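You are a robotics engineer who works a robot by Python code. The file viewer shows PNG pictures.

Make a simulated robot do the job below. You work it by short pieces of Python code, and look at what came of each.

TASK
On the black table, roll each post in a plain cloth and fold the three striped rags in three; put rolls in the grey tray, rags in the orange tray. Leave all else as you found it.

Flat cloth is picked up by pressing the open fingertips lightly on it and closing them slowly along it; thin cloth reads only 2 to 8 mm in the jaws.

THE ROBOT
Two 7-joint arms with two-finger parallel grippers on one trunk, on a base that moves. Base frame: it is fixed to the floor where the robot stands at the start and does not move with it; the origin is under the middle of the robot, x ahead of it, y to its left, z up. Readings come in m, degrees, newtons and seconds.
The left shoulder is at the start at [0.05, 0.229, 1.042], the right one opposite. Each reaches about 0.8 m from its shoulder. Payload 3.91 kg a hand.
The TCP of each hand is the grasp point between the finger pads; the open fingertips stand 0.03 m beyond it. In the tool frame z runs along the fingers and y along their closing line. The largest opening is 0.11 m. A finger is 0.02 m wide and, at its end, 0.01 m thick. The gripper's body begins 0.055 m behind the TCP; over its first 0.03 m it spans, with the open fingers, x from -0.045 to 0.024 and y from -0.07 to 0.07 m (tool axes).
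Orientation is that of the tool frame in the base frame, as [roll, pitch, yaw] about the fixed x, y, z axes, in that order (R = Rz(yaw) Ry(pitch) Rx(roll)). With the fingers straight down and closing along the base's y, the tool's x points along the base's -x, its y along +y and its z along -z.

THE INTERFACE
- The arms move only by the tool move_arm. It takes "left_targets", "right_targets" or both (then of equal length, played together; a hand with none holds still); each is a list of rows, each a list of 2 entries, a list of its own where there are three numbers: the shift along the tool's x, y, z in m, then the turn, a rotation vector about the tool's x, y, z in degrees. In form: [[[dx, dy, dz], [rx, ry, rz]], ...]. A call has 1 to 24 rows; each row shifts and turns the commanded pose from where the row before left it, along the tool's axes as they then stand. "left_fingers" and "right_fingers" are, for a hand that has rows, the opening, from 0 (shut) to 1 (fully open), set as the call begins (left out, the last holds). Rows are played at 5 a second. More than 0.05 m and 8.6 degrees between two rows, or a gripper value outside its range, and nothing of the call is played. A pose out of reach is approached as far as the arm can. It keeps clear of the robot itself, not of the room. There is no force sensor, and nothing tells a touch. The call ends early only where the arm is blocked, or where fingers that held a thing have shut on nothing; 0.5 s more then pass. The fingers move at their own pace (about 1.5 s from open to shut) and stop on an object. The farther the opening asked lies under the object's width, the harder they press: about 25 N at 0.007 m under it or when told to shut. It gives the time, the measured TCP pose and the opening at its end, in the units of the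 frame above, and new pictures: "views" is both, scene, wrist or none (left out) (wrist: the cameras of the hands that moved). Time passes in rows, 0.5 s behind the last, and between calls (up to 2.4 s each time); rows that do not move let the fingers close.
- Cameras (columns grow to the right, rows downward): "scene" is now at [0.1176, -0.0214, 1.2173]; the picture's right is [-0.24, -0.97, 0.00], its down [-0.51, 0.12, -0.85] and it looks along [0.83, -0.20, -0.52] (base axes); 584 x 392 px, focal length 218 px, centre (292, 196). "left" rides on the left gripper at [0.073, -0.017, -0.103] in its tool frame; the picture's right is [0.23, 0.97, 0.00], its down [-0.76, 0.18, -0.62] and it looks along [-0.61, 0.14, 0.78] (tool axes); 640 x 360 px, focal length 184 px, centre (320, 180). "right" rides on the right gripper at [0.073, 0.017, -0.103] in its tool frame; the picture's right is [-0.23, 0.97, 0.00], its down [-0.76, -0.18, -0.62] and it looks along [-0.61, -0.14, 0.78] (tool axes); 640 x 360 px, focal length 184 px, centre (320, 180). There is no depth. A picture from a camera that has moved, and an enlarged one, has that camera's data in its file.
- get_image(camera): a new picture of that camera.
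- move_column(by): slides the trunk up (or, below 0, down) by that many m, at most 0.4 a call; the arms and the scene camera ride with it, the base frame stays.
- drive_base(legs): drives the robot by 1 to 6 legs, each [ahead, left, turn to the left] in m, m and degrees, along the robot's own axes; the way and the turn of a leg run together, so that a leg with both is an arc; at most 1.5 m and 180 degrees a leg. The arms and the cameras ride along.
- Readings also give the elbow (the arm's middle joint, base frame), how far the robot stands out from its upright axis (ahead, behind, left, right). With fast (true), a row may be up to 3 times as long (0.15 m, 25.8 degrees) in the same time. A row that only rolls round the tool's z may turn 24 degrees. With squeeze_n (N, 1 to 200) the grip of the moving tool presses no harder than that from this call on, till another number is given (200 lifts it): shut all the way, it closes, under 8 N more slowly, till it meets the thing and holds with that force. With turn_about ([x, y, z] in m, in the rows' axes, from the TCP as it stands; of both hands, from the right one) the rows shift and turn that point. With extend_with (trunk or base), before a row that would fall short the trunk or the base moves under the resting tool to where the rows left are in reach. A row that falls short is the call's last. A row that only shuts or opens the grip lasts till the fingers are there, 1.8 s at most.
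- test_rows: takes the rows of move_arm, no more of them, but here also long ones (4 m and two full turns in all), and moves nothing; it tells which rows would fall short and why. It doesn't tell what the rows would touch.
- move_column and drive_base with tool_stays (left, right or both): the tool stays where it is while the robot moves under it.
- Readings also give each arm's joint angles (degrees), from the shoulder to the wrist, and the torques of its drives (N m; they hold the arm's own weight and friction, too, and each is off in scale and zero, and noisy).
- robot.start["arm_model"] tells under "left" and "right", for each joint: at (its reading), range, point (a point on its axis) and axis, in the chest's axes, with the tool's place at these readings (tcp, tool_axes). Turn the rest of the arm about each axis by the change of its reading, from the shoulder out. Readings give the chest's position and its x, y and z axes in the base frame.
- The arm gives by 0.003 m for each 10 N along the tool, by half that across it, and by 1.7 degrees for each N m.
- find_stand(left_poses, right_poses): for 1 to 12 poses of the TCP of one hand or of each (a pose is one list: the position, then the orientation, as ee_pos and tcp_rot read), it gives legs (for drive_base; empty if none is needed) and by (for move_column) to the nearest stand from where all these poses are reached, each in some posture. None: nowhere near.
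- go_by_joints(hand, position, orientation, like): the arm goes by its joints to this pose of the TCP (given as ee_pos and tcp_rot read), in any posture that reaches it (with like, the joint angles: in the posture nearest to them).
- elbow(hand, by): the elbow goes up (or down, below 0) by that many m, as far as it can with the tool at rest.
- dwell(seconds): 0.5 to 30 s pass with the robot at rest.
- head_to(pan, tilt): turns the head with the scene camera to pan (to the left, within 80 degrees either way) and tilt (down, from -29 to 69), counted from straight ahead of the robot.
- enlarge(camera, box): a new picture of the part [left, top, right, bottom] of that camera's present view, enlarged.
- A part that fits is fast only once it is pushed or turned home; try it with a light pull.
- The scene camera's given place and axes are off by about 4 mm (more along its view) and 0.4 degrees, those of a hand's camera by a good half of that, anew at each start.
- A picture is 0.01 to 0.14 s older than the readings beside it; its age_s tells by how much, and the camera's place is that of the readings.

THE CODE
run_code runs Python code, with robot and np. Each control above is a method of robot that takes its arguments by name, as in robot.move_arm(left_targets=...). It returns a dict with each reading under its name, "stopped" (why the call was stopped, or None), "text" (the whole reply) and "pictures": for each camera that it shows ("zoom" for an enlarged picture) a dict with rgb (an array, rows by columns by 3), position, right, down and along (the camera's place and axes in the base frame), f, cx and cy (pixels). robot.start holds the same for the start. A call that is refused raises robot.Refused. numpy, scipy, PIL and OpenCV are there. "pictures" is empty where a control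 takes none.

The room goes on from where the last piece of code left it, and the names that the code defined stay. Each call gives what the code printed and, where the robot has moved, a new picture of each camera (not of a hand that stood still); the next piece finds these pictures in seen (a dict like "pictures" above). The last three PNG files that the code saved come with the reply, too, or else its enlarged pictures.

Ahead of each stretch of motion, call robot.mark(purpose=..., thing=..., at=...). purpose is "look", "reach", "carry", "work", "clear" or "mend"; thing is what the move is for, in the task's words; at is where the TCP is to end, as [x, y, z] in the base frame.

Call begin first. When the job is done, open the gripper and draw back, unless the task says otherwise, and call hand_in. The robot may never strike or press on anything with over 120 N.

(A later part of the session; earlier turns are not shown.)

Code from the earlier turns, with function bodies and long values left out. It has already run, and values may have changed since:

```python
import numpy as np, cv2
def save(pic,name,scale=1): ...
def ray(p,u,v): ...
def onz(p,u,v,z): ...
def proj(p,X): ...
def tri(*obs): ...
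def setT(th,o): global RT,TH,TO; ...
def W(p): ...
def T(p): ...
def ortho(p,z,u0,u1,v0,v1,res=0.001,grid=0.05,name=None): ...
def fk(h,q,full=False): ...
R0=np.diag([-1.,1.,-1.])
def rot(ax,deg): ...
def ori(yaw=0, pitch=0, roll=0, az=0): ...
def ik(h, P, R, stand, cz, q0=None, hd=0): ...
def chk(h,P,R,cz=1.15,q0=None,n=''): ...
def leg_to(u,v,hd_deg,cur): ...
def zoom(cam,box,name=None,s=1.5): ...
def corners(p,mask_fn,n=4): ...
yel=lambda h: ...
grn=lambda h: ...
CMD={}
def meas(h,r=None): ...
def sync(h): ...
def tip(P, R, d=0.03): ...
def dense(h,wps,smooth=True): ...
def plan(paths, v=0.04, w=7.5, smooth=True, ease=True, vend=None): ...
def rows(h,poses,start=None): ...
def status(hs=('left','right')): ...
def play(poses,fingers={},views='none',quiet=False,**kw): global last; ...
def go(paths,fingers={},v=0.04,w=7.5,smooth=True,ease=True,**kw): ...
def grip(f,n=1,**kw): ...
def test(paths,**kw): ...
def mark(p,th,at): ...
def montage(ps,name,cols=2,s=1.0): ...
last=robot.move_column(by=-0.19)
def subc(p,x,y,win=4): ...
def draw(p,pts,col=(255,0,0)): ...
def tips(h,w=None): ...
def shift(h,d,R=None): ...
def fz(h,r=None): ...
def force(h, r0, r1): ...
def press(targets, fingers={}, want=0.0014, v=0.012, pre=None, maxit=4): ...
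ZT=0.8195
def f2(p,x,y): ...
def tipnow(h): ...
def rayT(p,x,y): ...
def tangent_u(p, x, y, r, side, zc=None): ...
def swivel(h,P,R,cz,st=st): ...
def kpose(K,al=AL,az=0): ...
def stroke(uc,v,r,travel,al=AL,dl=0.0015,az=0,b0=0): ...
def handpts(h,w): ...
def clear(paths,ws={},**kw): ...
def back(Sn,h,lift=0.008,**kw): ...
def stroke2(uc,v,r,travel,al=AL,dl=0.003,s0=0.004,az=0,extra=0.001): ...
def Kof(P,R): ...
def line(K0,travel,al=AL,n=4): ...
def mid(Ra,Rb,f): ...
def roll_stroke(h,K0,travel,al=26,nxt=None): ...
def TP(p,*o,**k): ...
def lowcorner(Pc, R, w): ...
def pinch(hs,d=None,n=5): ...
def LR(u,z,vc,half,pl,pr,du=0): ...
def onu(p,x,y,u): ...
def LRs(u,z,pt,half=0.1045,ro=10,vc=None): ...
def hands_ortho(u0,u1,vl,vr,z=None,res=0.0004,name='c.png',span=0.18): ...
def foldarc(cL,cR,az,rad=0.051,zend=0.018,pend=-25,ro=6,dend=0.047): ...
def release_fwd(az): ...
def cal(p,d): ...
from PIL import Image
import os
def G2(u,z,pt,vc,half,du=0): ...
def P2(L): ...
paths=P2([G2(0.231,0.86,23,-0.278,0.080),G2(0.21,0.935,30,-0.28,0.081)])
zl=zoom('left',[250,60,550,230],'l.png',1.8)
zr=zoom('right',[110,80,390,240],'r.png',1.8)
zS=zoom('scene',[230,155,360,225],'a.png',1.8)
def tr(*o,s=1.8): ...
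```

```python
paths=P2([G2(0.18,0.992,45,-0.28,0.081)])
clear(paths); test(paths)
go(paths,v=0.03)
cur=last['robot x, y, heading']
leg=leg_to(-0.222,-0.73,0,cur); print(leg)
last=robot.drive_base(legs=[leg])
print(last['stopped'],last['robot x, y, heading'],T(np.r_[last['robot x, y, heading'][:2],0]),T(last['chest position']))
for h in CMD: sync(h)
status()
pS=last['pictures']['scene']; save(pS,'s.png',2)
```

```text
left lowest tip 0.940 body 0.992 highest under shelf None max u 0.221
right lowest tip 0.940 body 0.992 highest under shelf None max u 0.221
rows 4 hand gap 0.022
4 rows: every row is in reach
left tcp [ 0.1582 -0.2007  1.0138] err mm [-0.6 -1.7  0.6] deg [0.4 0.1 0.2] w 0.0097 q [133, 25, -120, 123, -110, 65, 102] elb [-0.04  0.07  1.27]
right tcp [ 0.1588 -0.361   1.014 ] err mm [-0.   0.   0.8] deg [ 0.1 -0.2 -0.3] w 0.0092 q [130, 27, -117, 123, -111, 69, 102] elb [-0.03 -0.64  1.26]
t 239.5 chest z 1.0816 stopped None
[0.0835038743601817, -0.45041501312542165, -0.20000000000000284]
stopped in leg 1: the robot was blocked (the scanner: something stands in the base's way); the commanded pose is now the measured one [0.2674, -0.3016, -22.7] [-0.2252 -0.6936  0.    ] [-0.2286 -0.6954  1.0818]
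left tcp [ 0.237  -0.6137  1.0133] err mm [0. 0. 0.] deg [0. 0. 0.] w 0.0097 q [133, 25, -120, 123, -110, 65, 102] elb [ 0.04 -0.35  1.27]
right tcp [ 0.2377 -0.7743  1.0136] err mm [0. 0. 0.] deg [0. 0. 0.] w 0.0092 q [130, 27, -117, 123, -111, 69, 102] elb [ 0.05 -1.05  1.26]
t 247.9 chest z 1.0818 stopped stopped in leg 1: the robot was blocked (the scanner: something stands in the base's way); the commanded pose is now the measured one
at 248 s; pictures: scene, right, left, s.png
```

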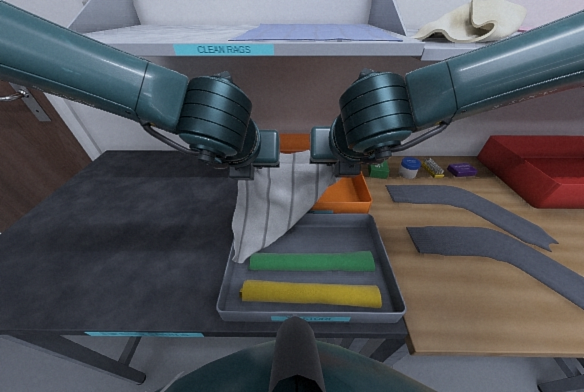

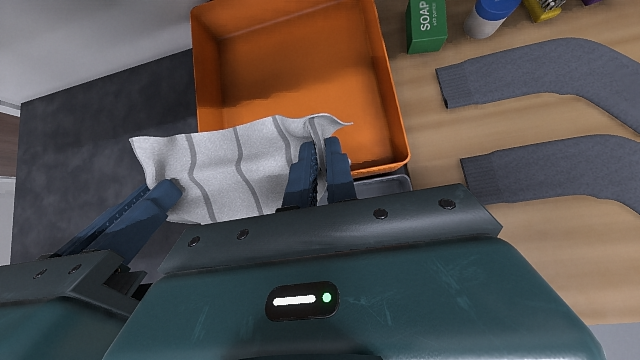

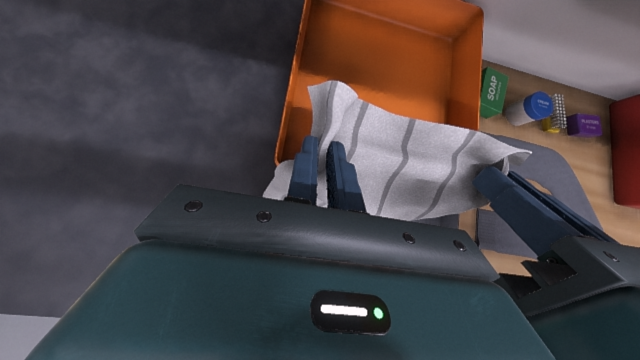

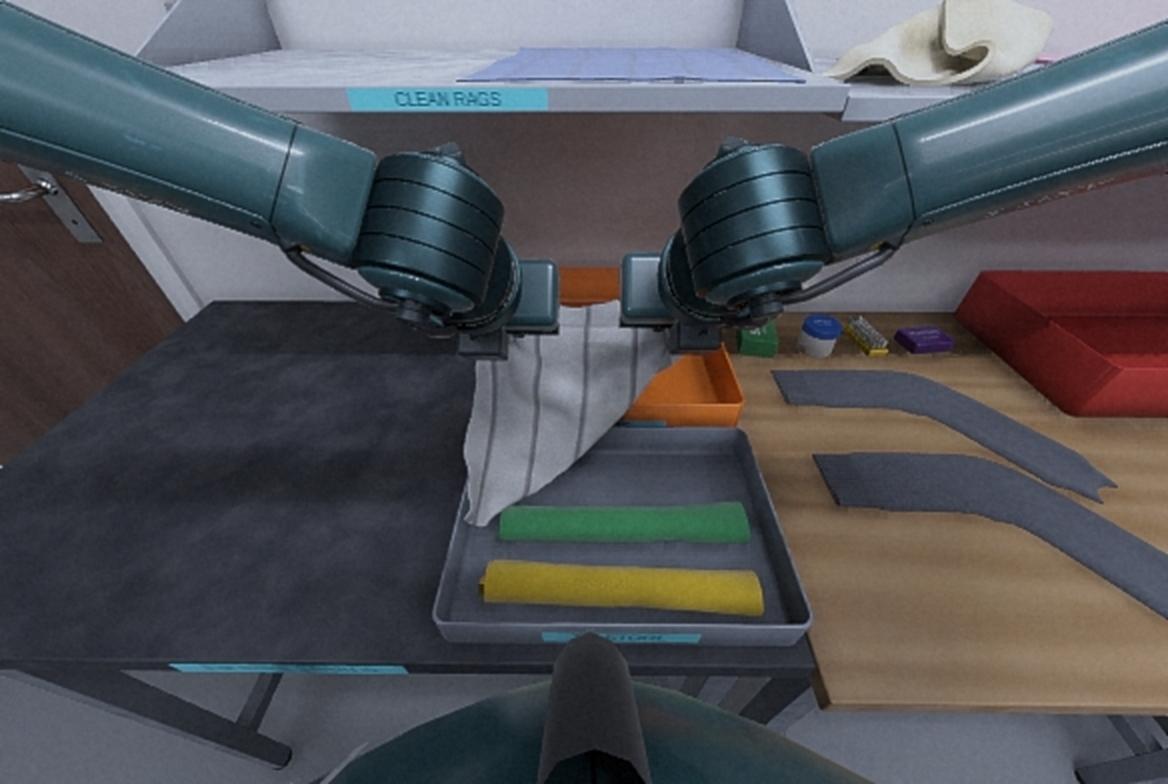

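```python
pS=robot.get_image(camera='scene')['pictures']['scene']
zS=zoom('scene',[210,135,390,275],'a.png',2)
zl=zoom('left',[230,60,550,240],'l.png',1.8);zr=zoom('right',[110,80,390,240],'r.png',1.8)
print([np.round(T(onz(pS,240,262,z)),3) for z in (0.825,0.845,0.865,0.885)])
print(last['text'][-900:])
```

```text
[array([ 0.135, -0.582,  0.825]), array([ 0.123, -0.588,  0.845]), array([ 0.111, -0.593,  0.865]), array([ 0.099, -0.599,  0.885])]
[-179.4, -44.9, -23.2]
left_grip_width: 0.0097
left_joint angles: [132.9, 25.1, -120.5, 122.9, -109.8, 65.3, 102.2]
left_joint torques: [9.02, 0.23, 5.15, -2.16, -0.67, 0.2, -0.17]
left_elbow: [0.6432, -0.085, 1.27]
right_ee_pos: [0.6624, -0.5561, 1.0136]
right_tcp_rot: [-179.8, -45.1, -23.3]
right_grip_width: 0.0092
right_joint angles: [129.9, 27.2, -117.4, 123.4, -111.3, 68.7, 101.9]
right_joint torques: [9.79, -0.29, 4.63, -2.67, -0.65, 0.09, 0.04]
right_elbow: [0.38, -0.7349, 1.257]
trunk travel left (down, up): [-0.302, 0.201]
robot x, y, heading: [0.2674, -0.3016, -22.7]
stands out: [0.5, 0.3, 0.41, 0.42]
chest position: [0.2635, -0.3019, 1.0818]
chest axes: [[0.9239, -0.3826, 0.0], [0.3826, 0.9239, 0.0], [0.0, 0.0, 1.0]]
head pan, tilt: [-0.1, 42.1]
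stopped in leg 1: the robot was blocked (the scanner: something stands in the base's way); the commanded pose is now the measured one
at 248 s; pictures: a.png, l.png, r.png
```

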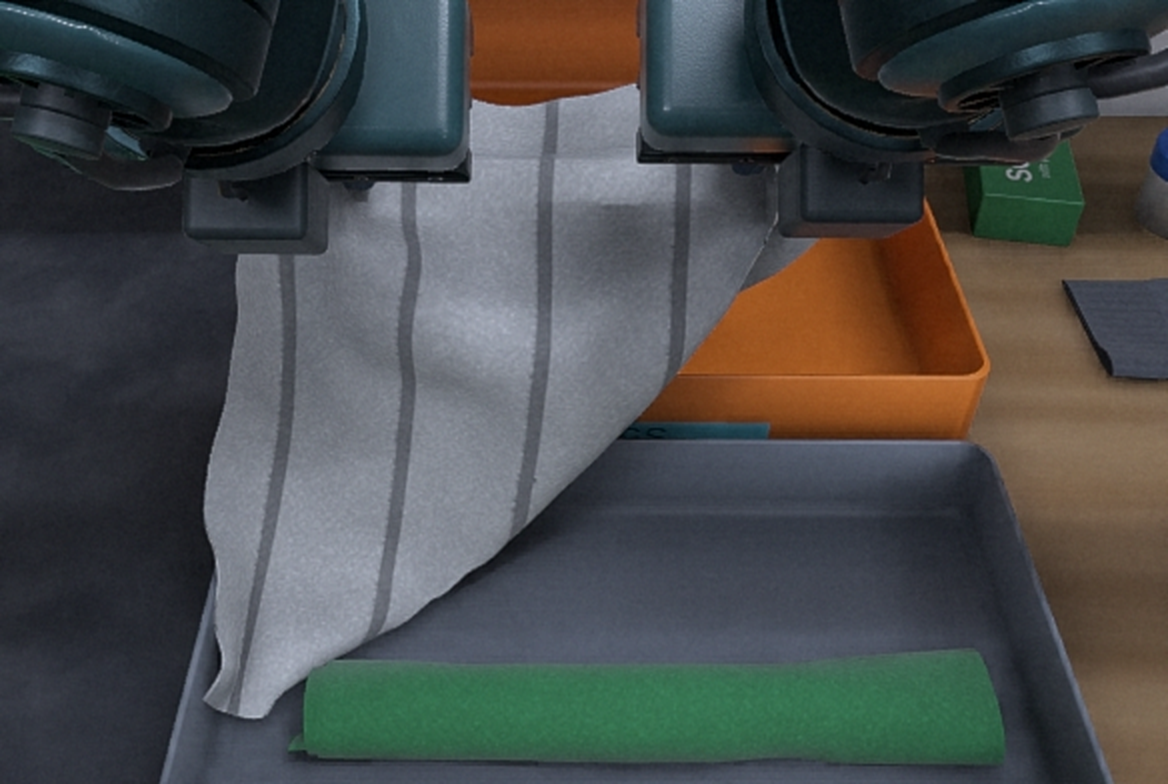

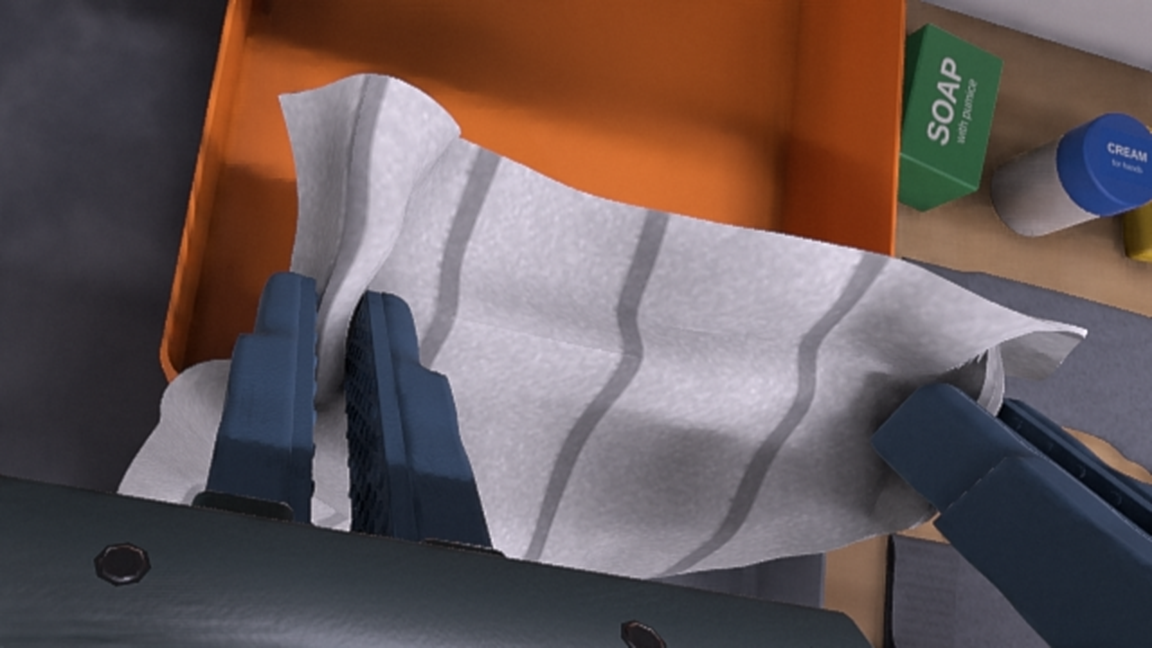

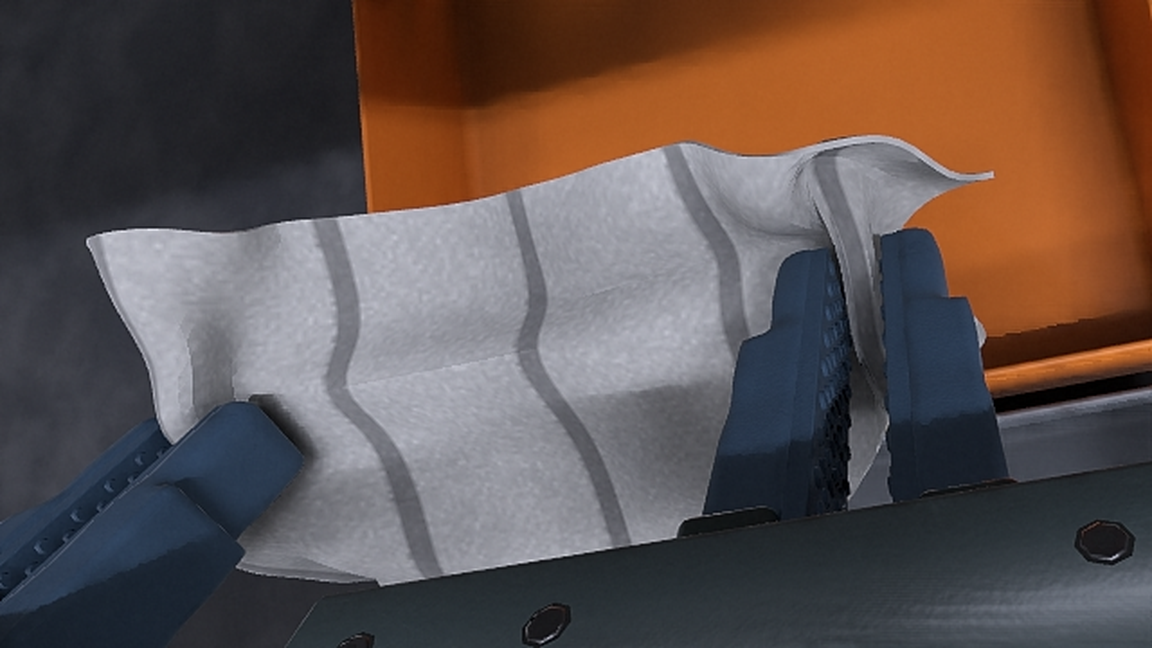

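```python
vc0=(tipnow('left')[1]+tipnow('right')[1])/2
paths=P2([G2(0.205,1.035,42,vc0,0.081),G2(0.17,1.125,25,vc0,0.081)])
clear(paths); test(paths)
mark('mend','grey striped rag',[0.2,-0.38,0.853])
go(paths,v=0.03,views='scene')
pS=last['pictures']['scene']; save(pS,'s.png',2)
```

```text
left lowest tip 0.995 body 1.031 highest under shelf None max u 0.248
right lowest tip 0.995 body 1.031 highest under shelf None max u 0.248
rows 6 hand gap 0.020
6 rows: every row is in reach
left tcp [ 0.1587 -0.6123  1.1523] err mm [1.4 0.6 0.1] deg [0.1 0.1 0.1] w 0.0097 q [145, 30, -104, 110, -65, 84, 75] elb [-0.02 -0.33  1.31]
right tcp [ 0.1578 -0.7743  1.1522] err mm [0.5 0.6 0. ] deg [ 0.2 -0.1 -0.1] w 0.0092 q [143, 30, -100, 110, -66, 86, 77] elb [-0.01 -1.06  1.3 ]
t 250.3 chest z 1.0815 stopped None
at 251 s; pictures: scene, right, left, s.png
```

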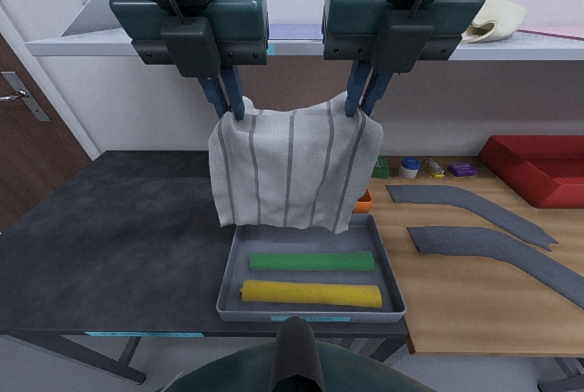

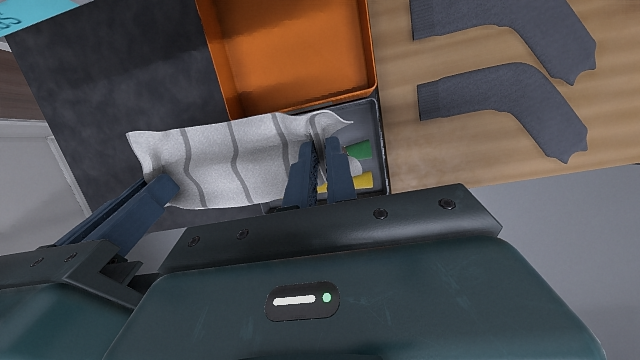

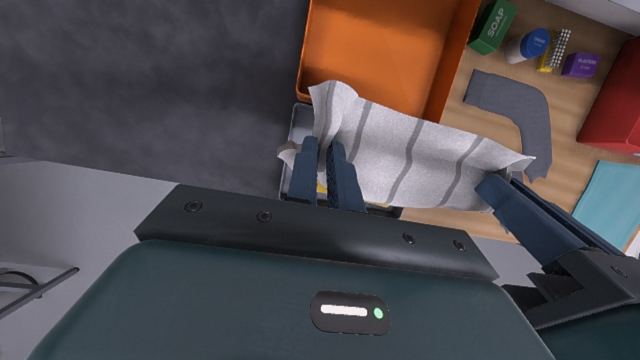

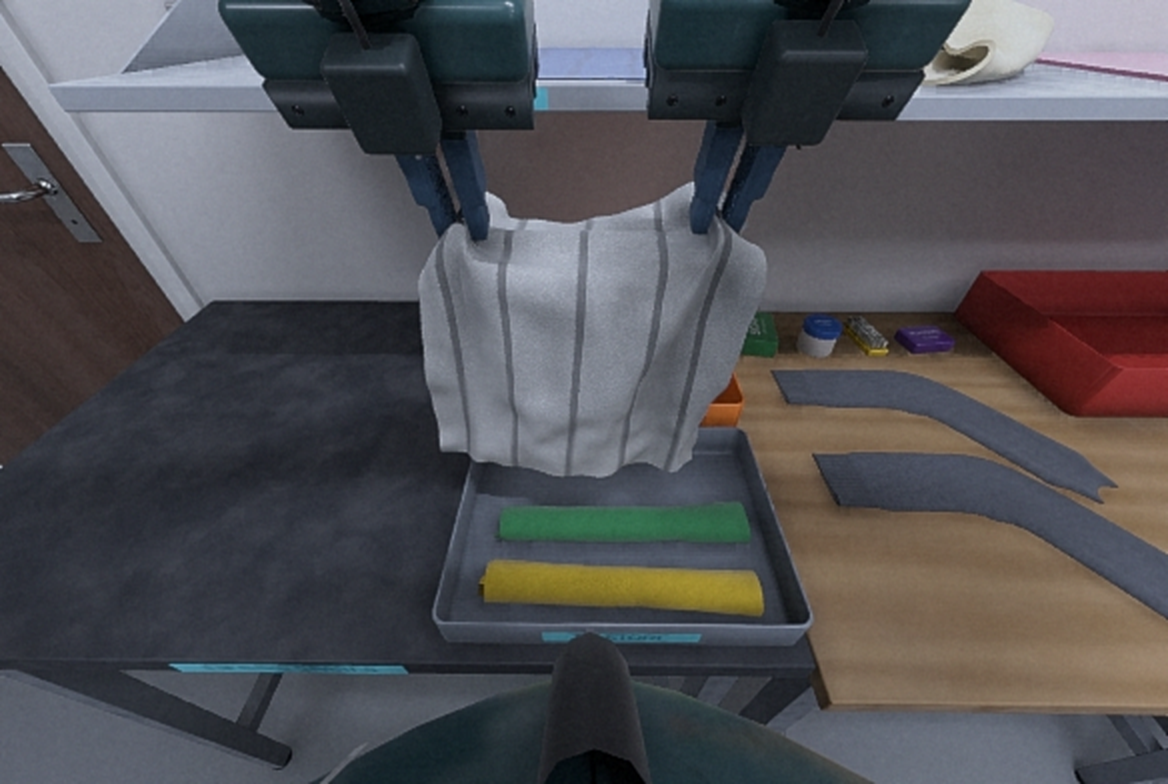

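```python
cur=last['robot x, y, heading']
leg=leg_to(-0.43,-0.38,0,cur); print(leg)
last=robot.drive_base(legs=[leg])
print(last['stopped'],last['robot x, y, heading'],T(np.r_[last['robot x, y, heading'][:2],0]),T(last['chest position']))
for h in CMD: sync(h)
status()
pS=last['pictures']['scene']; save(pS,'s.png',2)
def ori2(yaw,pitch,roll,az=0): return rot('z',az)@rot('y',-pitch)@rot('x',roll)@rot('z',yaw)@R0
def F2(u,z,pt,vc,half=0.10,ro=6,du=0,az=0):
    Rl=ori2(90,pt,-ro,az);Rr=ori2(-90,pt,ro,az)
    return (tip([u+du,vc+half,z],Rl),Rl),(tip([u-du,vc-half,z],Rr),Rr)
# is the flat grasp at the table's edge in reach from here?
vc0=(tipnow('left')[1]+tipnow('right')[1])/2
for pt in (60,70,80):
    test(P2([F2(0.05,0.9,10,vc0),F2(-0.03,0.84,pt,vc0),F2(0.006,0.823,pt,vc0)]))
```

```text
[-0.20429473412914928, 0.3139355742383336, -0.20000000000000284]
None [0.1935, 0.0634, -22.6] [-0.4353 -0.3861  0.    ] [-0.4345 -0.3839  1.0812]
left tcp [-0.0471 -0.3023  1.1522] err mm [0. 0. 0.] deg [0. 0. 0.] w 0.0097 q [145, 30, -104, 110, -65, 84, 75] elb [-0.22 -0.02  1.31]
right tcp [-0.0482 -0.4644  1.1522] err mm [0. 0. 0.] deg [0. 0. 0.] w 0.0092 q [143, 30, -100, 110, -66, 86, 77] elb [-0.21 -0.75  1.3 ]
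t 256.8 chest z 1.0812 stopped None
21 rows: left hand would fall short: row 20 (row 20: joint 3, 5 at its end (1 is at the shoulder); short by 0.008 m and 1.0 degrees; another posture of the arm reaches the last pose; with extend_with the robot looks for a place from which the rows are in reach)
right hand would fall short: row 20 (row 20: joint 3, 5 at its end (1 is at the shoulder); short by 0.007 m and 1.0 degrees; another posture of the arm reaches the last pose; with extend_with the robot looks for a place from which the rows are in reach)
23 rows: left hand would fall short: row 21, 22, 23 (row 21: joint 3, 4, 5 at its end (1 is at the shoulder); short by 0.01 m and 6.0 degrees; another posture of the arm reaches the last pose; with extend_with the robot looks for a place from which the rows are in reach)
right hand would fall short: row 21, 22, 23 (row 21: joint 3, 4, 5 at its end (1 is at the shoulder); short by 0.01 m and 6.0 degrees; another posture of the arm reaches the last pose; with extend_with the robot looks for a place from which the rows are in reach)
24 rows: left hand would fall short: row 21, 22, 23, 24 (row 21: joint 3, 4, 5 at its end (1 is at the shoulder); short by 0.013 m and 7.0 degrees; another posture of the arm reaches the last pose; with extend_with the robot looks for a place from which the rows are in reach)
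right hand would fall short: row 21, 22, 23, 24 (row 21: joint 3, 5 at its end (1 is at the shoulder); short by 0.014 m and 7.0 degrees; another posture of the arm reaches the last pose; with extend_with the robot looks for a place from which the rows are in reach)
at 259 s; pictures: scene, right, left, s.png
```

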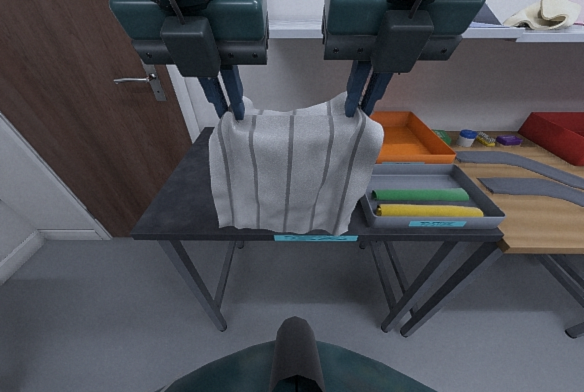

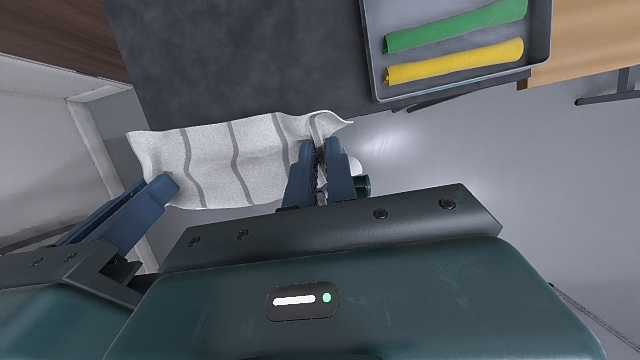

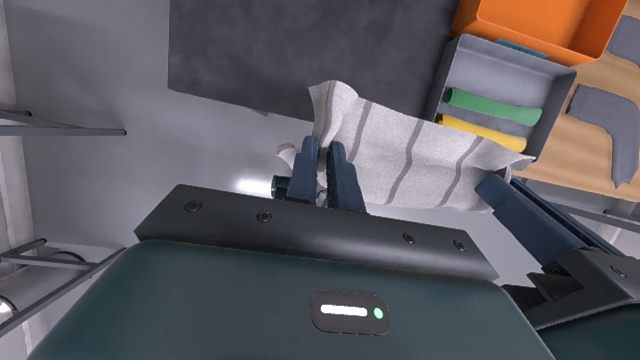

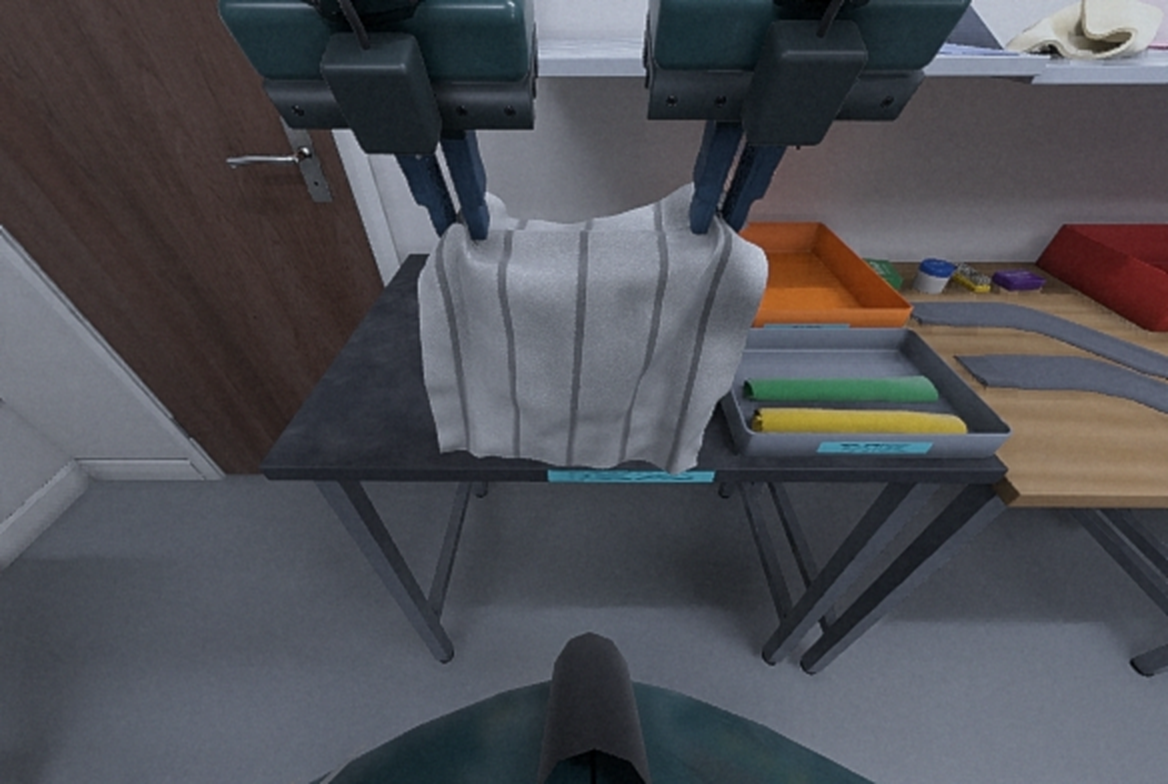

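```python
pL=robot.get_image(camera='left')['pictures']['left'];pR=robot.get_image(camera='right')['pictures']['right']
ortho(pL,ZT,-0.05,0.08,-0.6,0.03,res=0.0006,grid=0.02,name='t1.png');ortho(pR,ZT,-0.05,0.08,-0.6,0.03,res=0.0006,grid=0.02,name='t2.png');ortho(pS,ZT,-0.05,0.08,-0.6,0.03,res=0.0006,grid=0.02,name='t3.png')
montage([np.array(Image.open(n)) for n in('t1.png','t2.png','t3.png')],'c.png',cols=1)
for n in('t1.png','t2.png','t3.png'): os.remove(n)
st=(-0.4345,-0.384)
for cz in (1.08,1.0):
 for pt in (50,60,70,80):
  (P,R),_=F2(0.006,0.823,pt,-0.384)
  for q0 in ([110,25,-120,110,-90,60,-20],[40,30,-100,120,-120,40,0],[0,30,-60,120,-90,20,0],[-10,20,-20,110,0,0,0]):
    q,e,el=ik('left',P,R,st,cz,q0=q0); print(cz,pt,np.round(q).astype(int),round(e,1),np.round(el,2))
```

```text
1.08 50 [  93   36 -121  135 -161   79   25] 0.0 [-0.12  0.01  1.08]
1.08 50 [  88   38 -116  135 -162   80   21] 0.0 [-0.13  0.02  1.06]
1.08 50 [  88   38 -116  135 -162   80   21] 0.0 [-0.13  0.02  1.06]
1.08 50 [ -9 -21 -16 135 -19 -79  85] 0.0 [-0.41 -0.27  0.79]
1.08 60 [ 111   10 -145  135 -162   83   58] 14.5 [-0.09 -0.11  1.18]
1.08 60 [ 111   10 -145  135 -162   83   58] 14.5 [-0.09 -0.11  1.18]
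1.08 60 [ 111   10 -145  135 -162   83   58] 14.5 [-0.09 -0.11  1.18]
1.08 60 [-18 -21 -17 135 -17 -60  82] 0.0 [-0.45 -0.27  0.8 ]
1.08 70 [ 107    3 -145  133 -162   97   62] 34.7 [-0.08 -0.15  1.15]
1.08 70 [ 107    3 -145  133 -162   97   62] 34.7 [-0.08 -0.15  1.15]
1.08 70 [ -27  -21   -5  132 -162   37 -126] 48.1 [-0.5  -0.27  0.81]
1.08 70 [-25 -21 -15 133 -12 -41  78] 0.0 [-0.49 -0.27  0.81]
1.08 80 [ 102   -3 -145  130 -162  109   64] 54.6 [-0.08 -0.18  1.13]
1.08 80 [ 102   -3 -145  130 -162  109   64] 54.6 [-0.08 -0.18  1.13]
1.08 80 [ -30  -21   -9  128 -162   22 -130] 19.2 [-0.51 -0.27  0.82]
1.08 80 [-29 -21 -13 129  -1 -23  67] 0.0 [-0.51 -0.27  0.82]
1.0 50 [ 107   38 -115  139 -144   79   21] 0.0 [-0.14  0.02  1.06]
1.0 50 [  78   42  -87  139 -150   91    2] 0.0 [-0.15  0.04  0.95]
1.0 50 [  57   38  -66  139 -157   99  -14] 0.0 [-0.17  0.02  0.87]
1.0 50 [  7 -21 -20 139 -23 -99  87] 0.0 [-0.33 -0.27  0.72]
1.0 60 [ 101   36 -118  142 -161   87   25] 0.0 [-0.13  0.01  1.04]
1.0 60 [  97   38 -115  142 -162   88   22] 0.0 [-0.13  0.02  1.02]
1.0 60 [  97   38 -115  142 -162   88   22] 0.0 [-0.13  0.02  1.02]
1.0 60 [ -4 -21 -21 142 -23 -81  85] 0.0 [-0.39 -0.27  0.71]
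1.0 70 [ 122    8 -145  142 -162   90   62] 7.1 [-0.11 -0.12  1.15]
1.0 70 [ 122    8 -145  142 -162   90   62] 7.1 [-0.11 -0.12  1.15]
1.0 70 [ 122    8 -145  142 -162   90   62] 7.1 [-0.11 -0.12  1.15]
1.0 70 [-15 -21 -21 142 -20 -61  82] 0.2 [-0.44 -0.27  0.72]
1.0 80 [ 116    1 -145  140 -162  104   66] 24.7 [-0.1  -0.16  1.12]
1.0 80 [ 116    1 -145  140 -162  104   66] 24.7 [-0.1  -0.16  1.12]
1.0 80 [ -26  -21   -8  139 -162   35 -127] 47.4 [-0.5  -0.27  0.73]
1.0 80 [-23 -21 -20 140 -14 -41  77] 0.0 [-0.48 -0.27  0.73]
at 259 s; pictures: c.png
```

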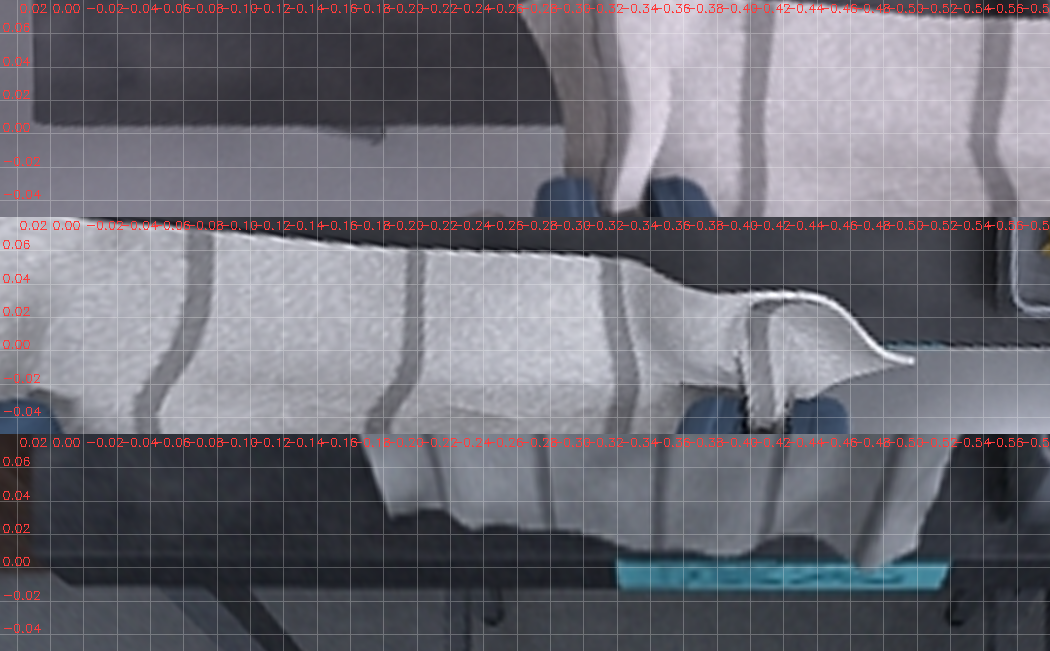

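```python
zl=zoom('left',[250,70,370,210],'l.png',1.8);zr=zoom('right',[270,80,390,220],'r.png',1.8);zS=zoom('scene',[195,80,400,250],'a.png',1.8)
```

```text
at 259 s; pictures: l.png, r.png, a.png
```

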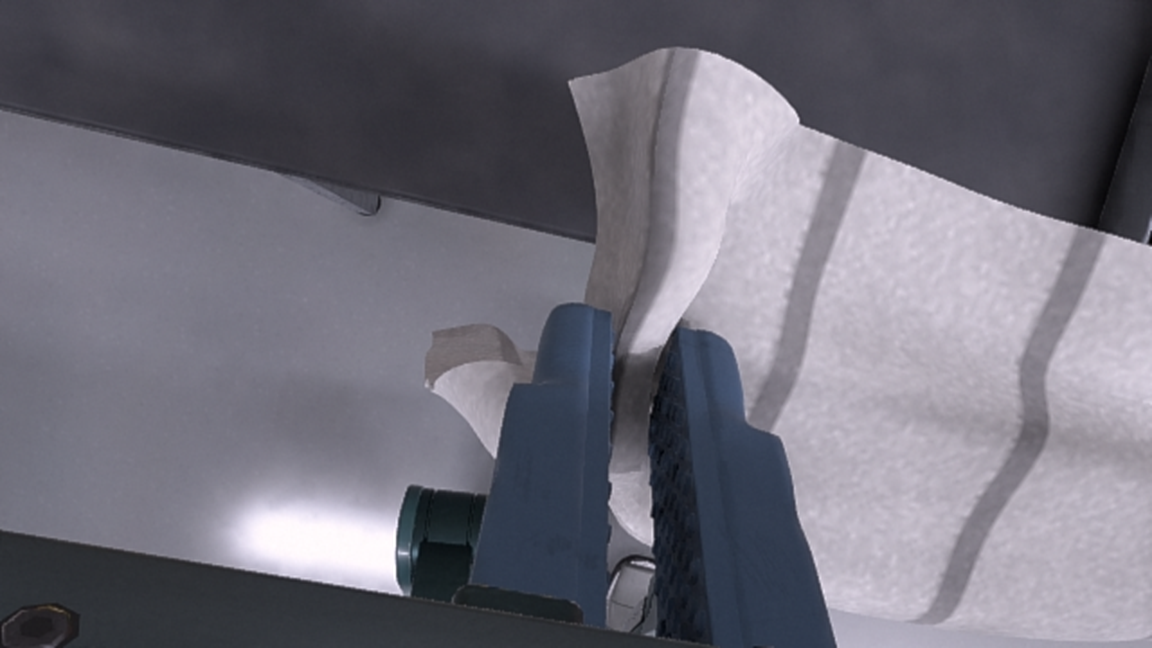

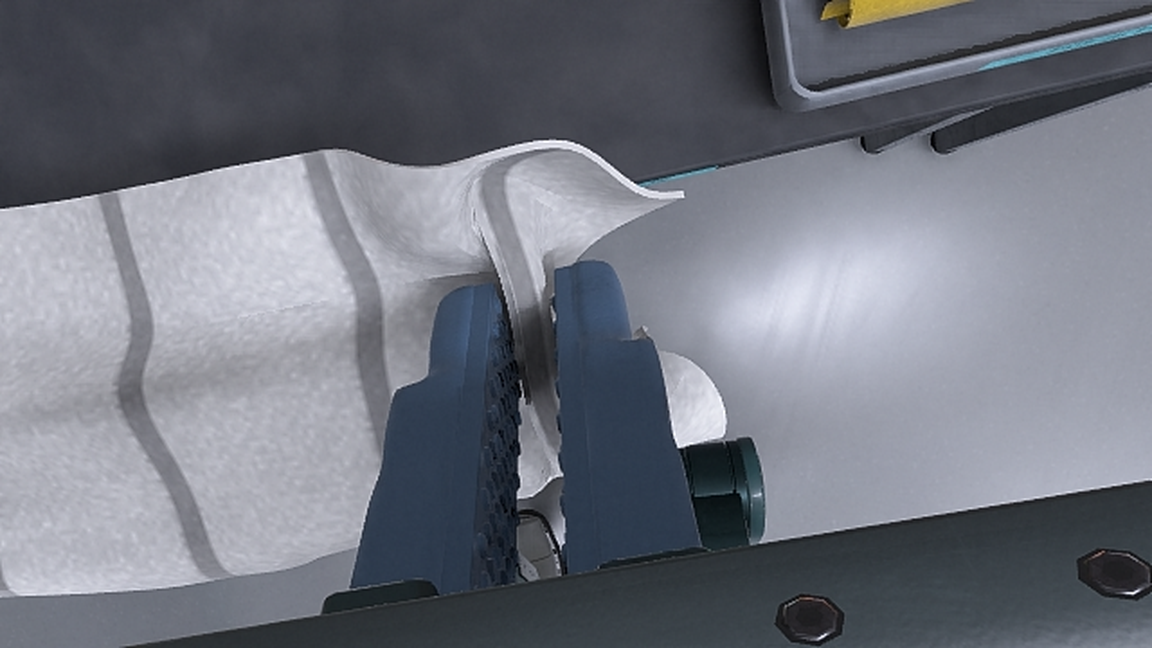

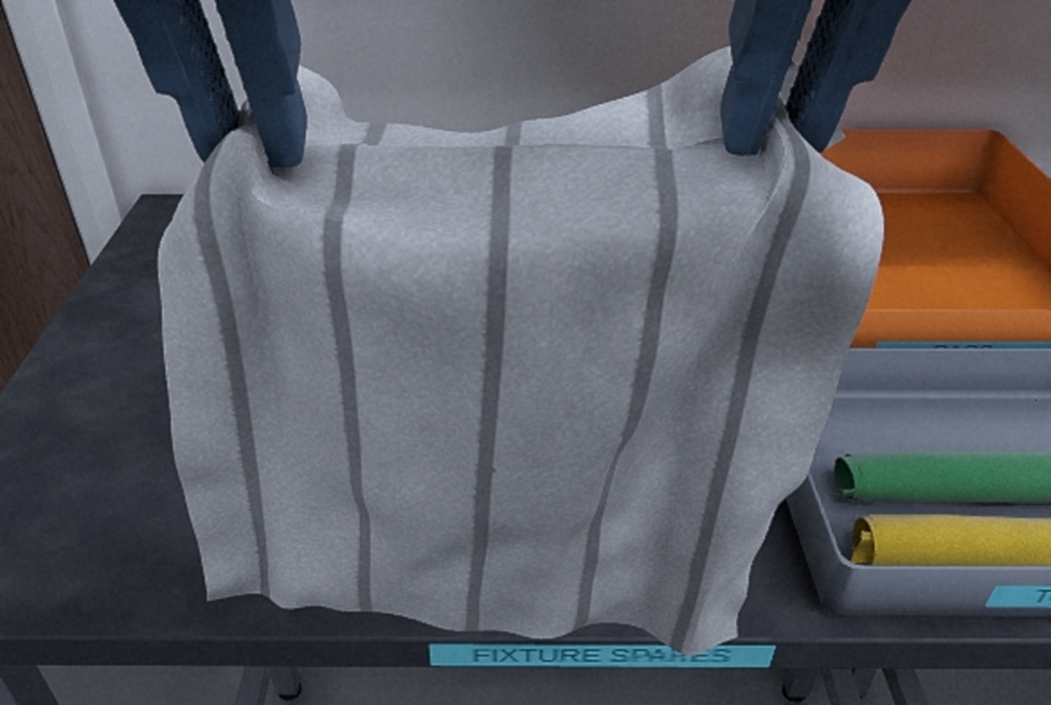

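```python
print(tr((zl,433,332),(zS,207,600)), tr((zr,643,330),(zS,738,635)))
print([np.round(T(onu(zS,472/1.8,630/1.8,u)),3) for u in (-0.09,-0.07,-0.05)] if 'onu' in globals() else '')
vc0=(tipnow('left')[1]+tipnow('right')[1])/2; print(vc0,tipnow('left'),tipnow('right'))
paths=P2([G2(0.12,1.11,25,vc0,0.081),G2(0.215,1.075,25,vc0,0.081),G2(0.20,1.035,25,vc0,0.081),G2(0.14,0.975,24,vc0,0.081),G2(0.08,0.92,23,vc0,0.081)])
clear(paths); test(paths)
```

```text
(array([-0.049, -0.246,  0.92 ]), [0.0, 0.0]) (array([-0.061, -0.488,  0.911]), [0.0025, 0.0025])
[array([-0.528, -0.896,  0.95 ]), array([-0.51 , -0.887,  0.925]), array([-0.492, -0.878,  0.9  ])]
-0.38336095755458355 [-0.0344 -0.3023  1.125 ] [-0.0354 -0.4644  1.125 ]
left lowest tip 0.916 body 0.980 highest under shelf None max u 0.253
right lowest tip 0.916 body 0.980 highest under shelf None max u 0.253
rows 13 hand gap 0.022
13 rows: every row is in reach
at 259 s; pictures: scene
```

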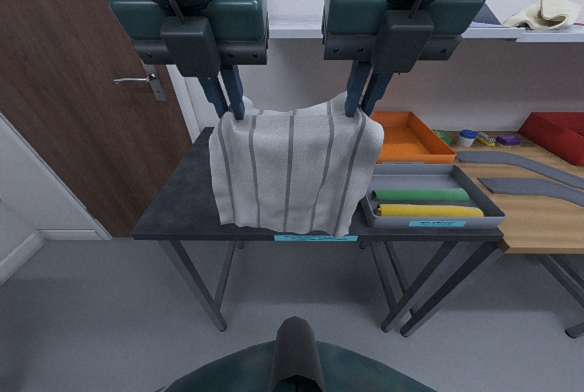

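```python
paths=P2([G2(0.12,1.095,25,vc0,0.081),G2(0.208,1.055,25,vc0,0.081),G2(0.197,1.02,25,vc0,0.081),G2(0.14,0.97,24,vc0,0.081),G2(0.075,0.92,23,vc0,0.081)])
mark('mend','grey striped rag',[0.03,vc0,0.853])
go(paths,v=[0.04,0.03,0.014,0.025,0.025],views='both')
pL=last['pictures']['left'];pR=last['pictures']['right'];pS=last['pictures']['scene']
def lr_ortho(u0,u1,vc,z,name='c.png',res=0.0005,out=0.17,inn=0.06):
    ortho(pL,z,u0,u1,vc-inn,vc+out,res=res,grid=0.02,name='t1.png');ortho(pR,z,u0,u1,vc-out,vc+inn,res=res,grid=0.02,name='t2.png')
    montage([np.array(Image.open(n)) for n in('t1.png','t2.png')],name,cols=2); os.remove('t1.png'); os.remove('t2.png')
lr_ortho(-0.02,0.26,vc0,ZT+0.002)
zS=zoom('scene',[210,150,380,260],'a.png',1.8)
```

```text
left tcp [ 0.0627 -0.3018  0.9474] err mm [-0.6  0.6 -0.2] deg [ 0.2  0.1 -0. ] w 0.0097 q [121, 23, -120, 105, -89, 62, 78] elb [-0.13 -0.05  1.22]
right tcp [ 0.0626 -0.4639  0.9476] err mm [-0.6  0.5 -0. ] deg [ 0.1 -0.1 -0.1] w 0.009 q [119, 25, -117, 105, -92, 65, 79] elb [-0.13 -0.73  1.21]
t 263.2 chest z 1.0809 stopped None
at 263 s; pictures: scene, right, left, c.png, a.png
```

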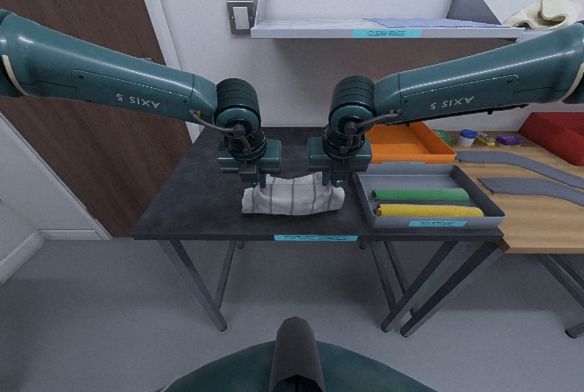

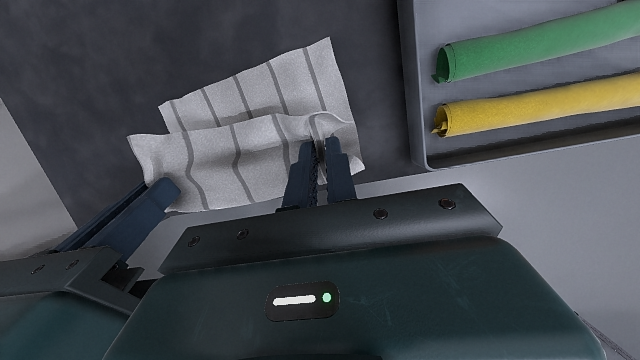

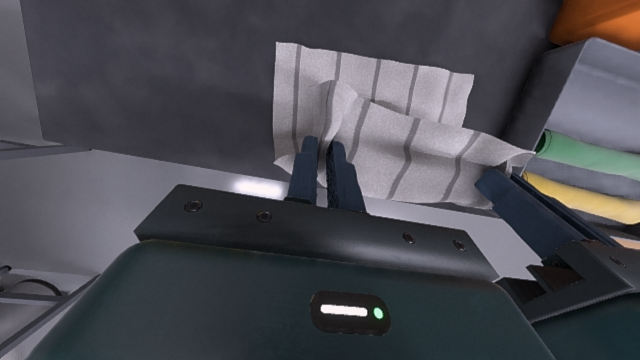

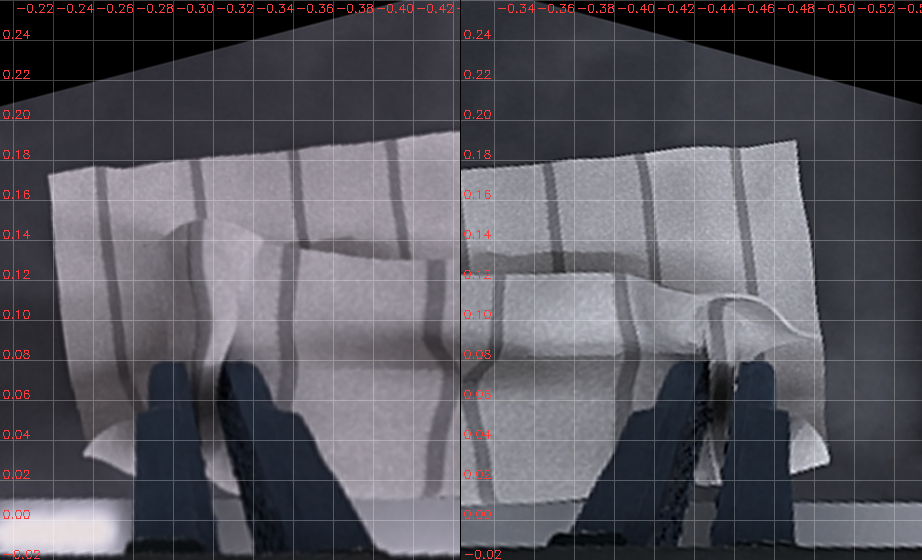

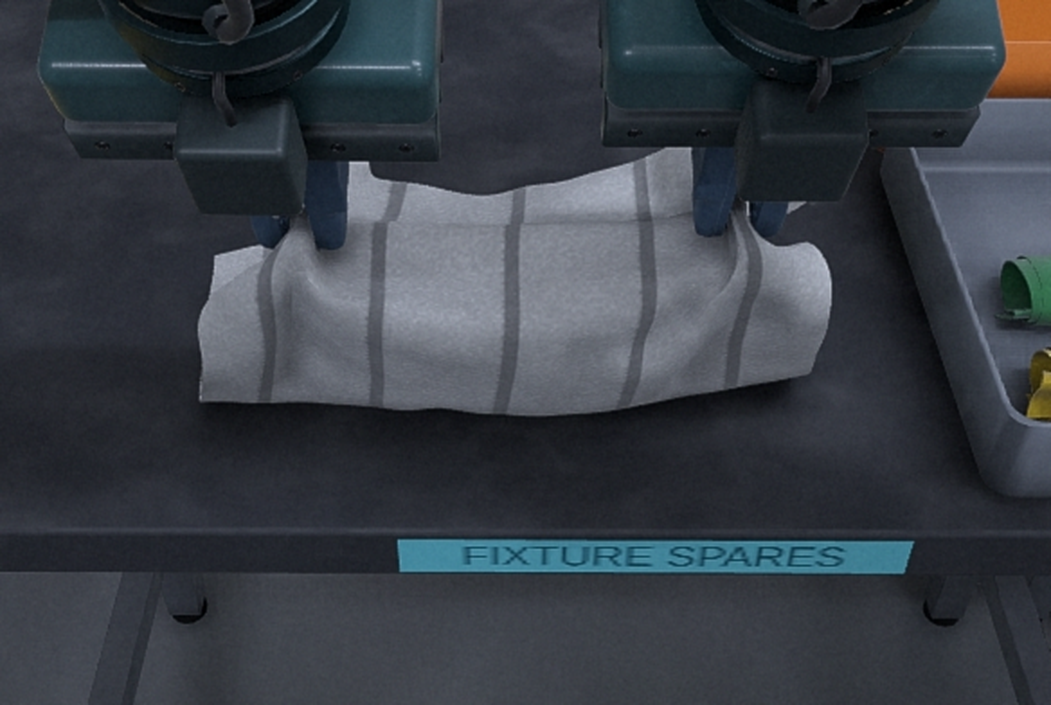

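```python
vc1=vc0+0.005
paths=P2([G2(0.01,0.872,23,vc0+0.002,0.081,0.003),G2(-0.052,0.842,23,vc1,0.081,0.006),G2(-0.035,0.856,22,vc1,0.081,0.006),G2(0.0,0.857,22,vc1,0.081,0.004),G2(0.028,0.838,22,vc1,0.081,0.0)])
clear(paths); test(paths)
mark('work','grey striped rag',[0.02,vc1,0.853])
go(paths,v=[0.025,0.018,0.015,0.018,0.015],views='both')
pL=last['pictures']['left'];pR=last['pictures']['right'];pS=last['pictures']['scene']
lr_ortho(-0.06,0.22,vc0,ZT+0.002)
zS=zoom('scene',[210,160,380,270],'a.png',1.8)
```

```text
left lowest tip 0.834 body 0.900 highest under shelf None max u 0.105
right lowest tip 0.834 body 0.900 highest under shelf None max u 0.103
rows 8 hand gap 0.022
8 rows: every row is in reach
left tcp [ 0.0164 -0.2977  0.8661] err mm [-0.3 -0.3  0.3] deg [-0.2  0.1  0. ] w 0.0097 q [116, 23, -126, 115, -103, 57, 94] elb [-0.12 -0.05  1.2 ]
right tcp [ 0.0168 -0.4587  0.866 ] err mm [0.1 0.7 0.2] deg [0.1 0.1 0.2] w 0.009 q [113, 23, -123, 114, -104, 60, 94] elb [-0.11 -0.72  1.18]
t 267.5 chest z 1.0812 stopped None
at 268 s; pictures: scene, right, left, c.png, a.png
```

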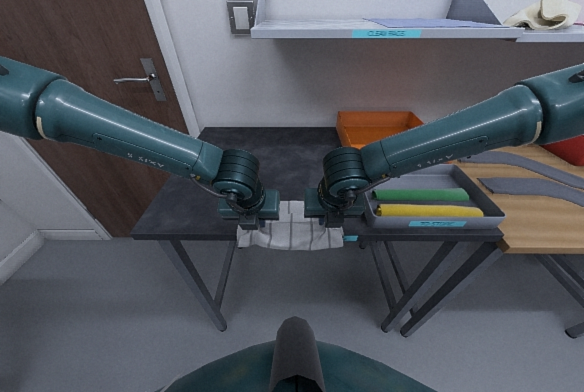

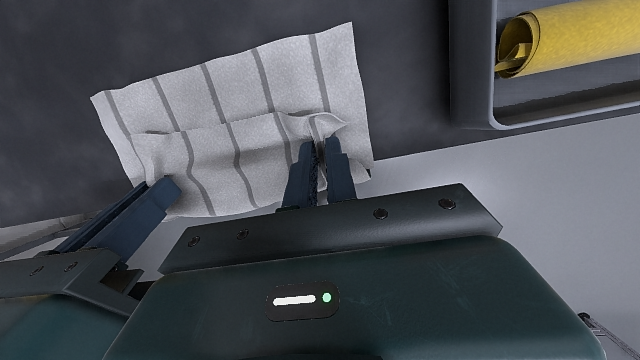

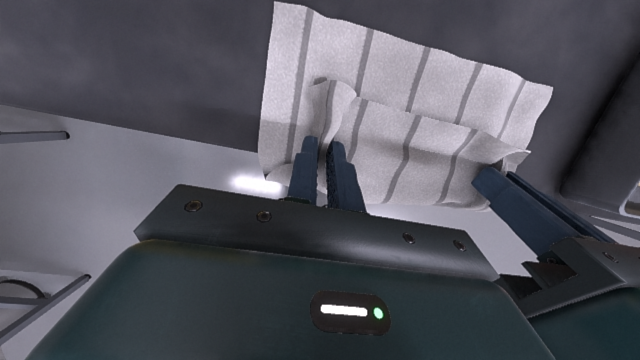

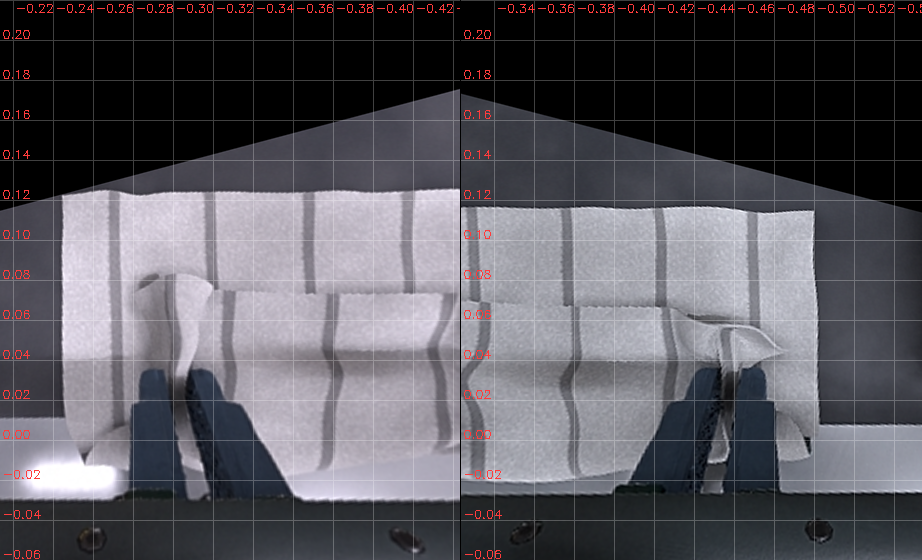

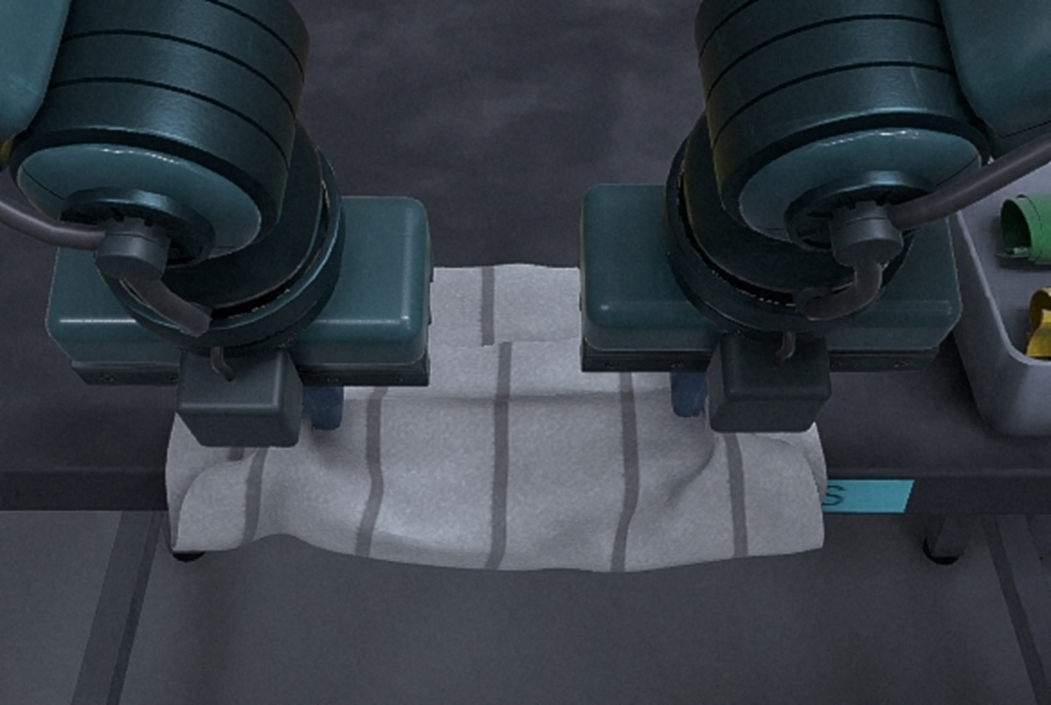

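```python
mark('mend','grey striped rag',[0.02,vc1,0.853])
paths=P2([G2(0.07,0.92,23,vc1,0.081,0.003),G2(0.125,1.03,25,vc1,0.081,0.006),G2(0.203,1.062,25,vc1,0.081,0.008)])
go(paths,v=[0.03,0.035,0.025],quiet=True)
paths=P2([G2(0.195,1.02,25,vc1,0.081,0.008),G2(0.14,0.97,24,vc1,0.081,0.007),G2(0.075,0.92,23,vc1,0.081,0.006)])
go(paths,v=[0.014,0.025,0.025],views='both')
pL=last['pictures']['left'];pR=last['pictures']['right'];pS=last['pictures']['scene']
lr_ortho(-0.02,0.26,vc0,ZT+0.002)
```

```text
left tcp [ 0.0683 -0.2978  0.9476] err mm [-1.  -0.4 -0. ] deg [0.  0.  0.1] w 0.0097 q [121, 24, -121, 104, -89, 62, 78] elb [-0.13 -0.04  1.22]
right tcp [ 0.0568 -0.4591  0.9477] err mm [-0.5  0.3  0.1] deg [ 0.2 -0.2 -0.1] w 0.009 q [120, 24, -118, 106, -91, 64, 81] elb [-0.13 -0.72  1.22]
t 273.2 chest z 1.081 stopped None
at 273 s; pictures: scene, right, left, c.png
```

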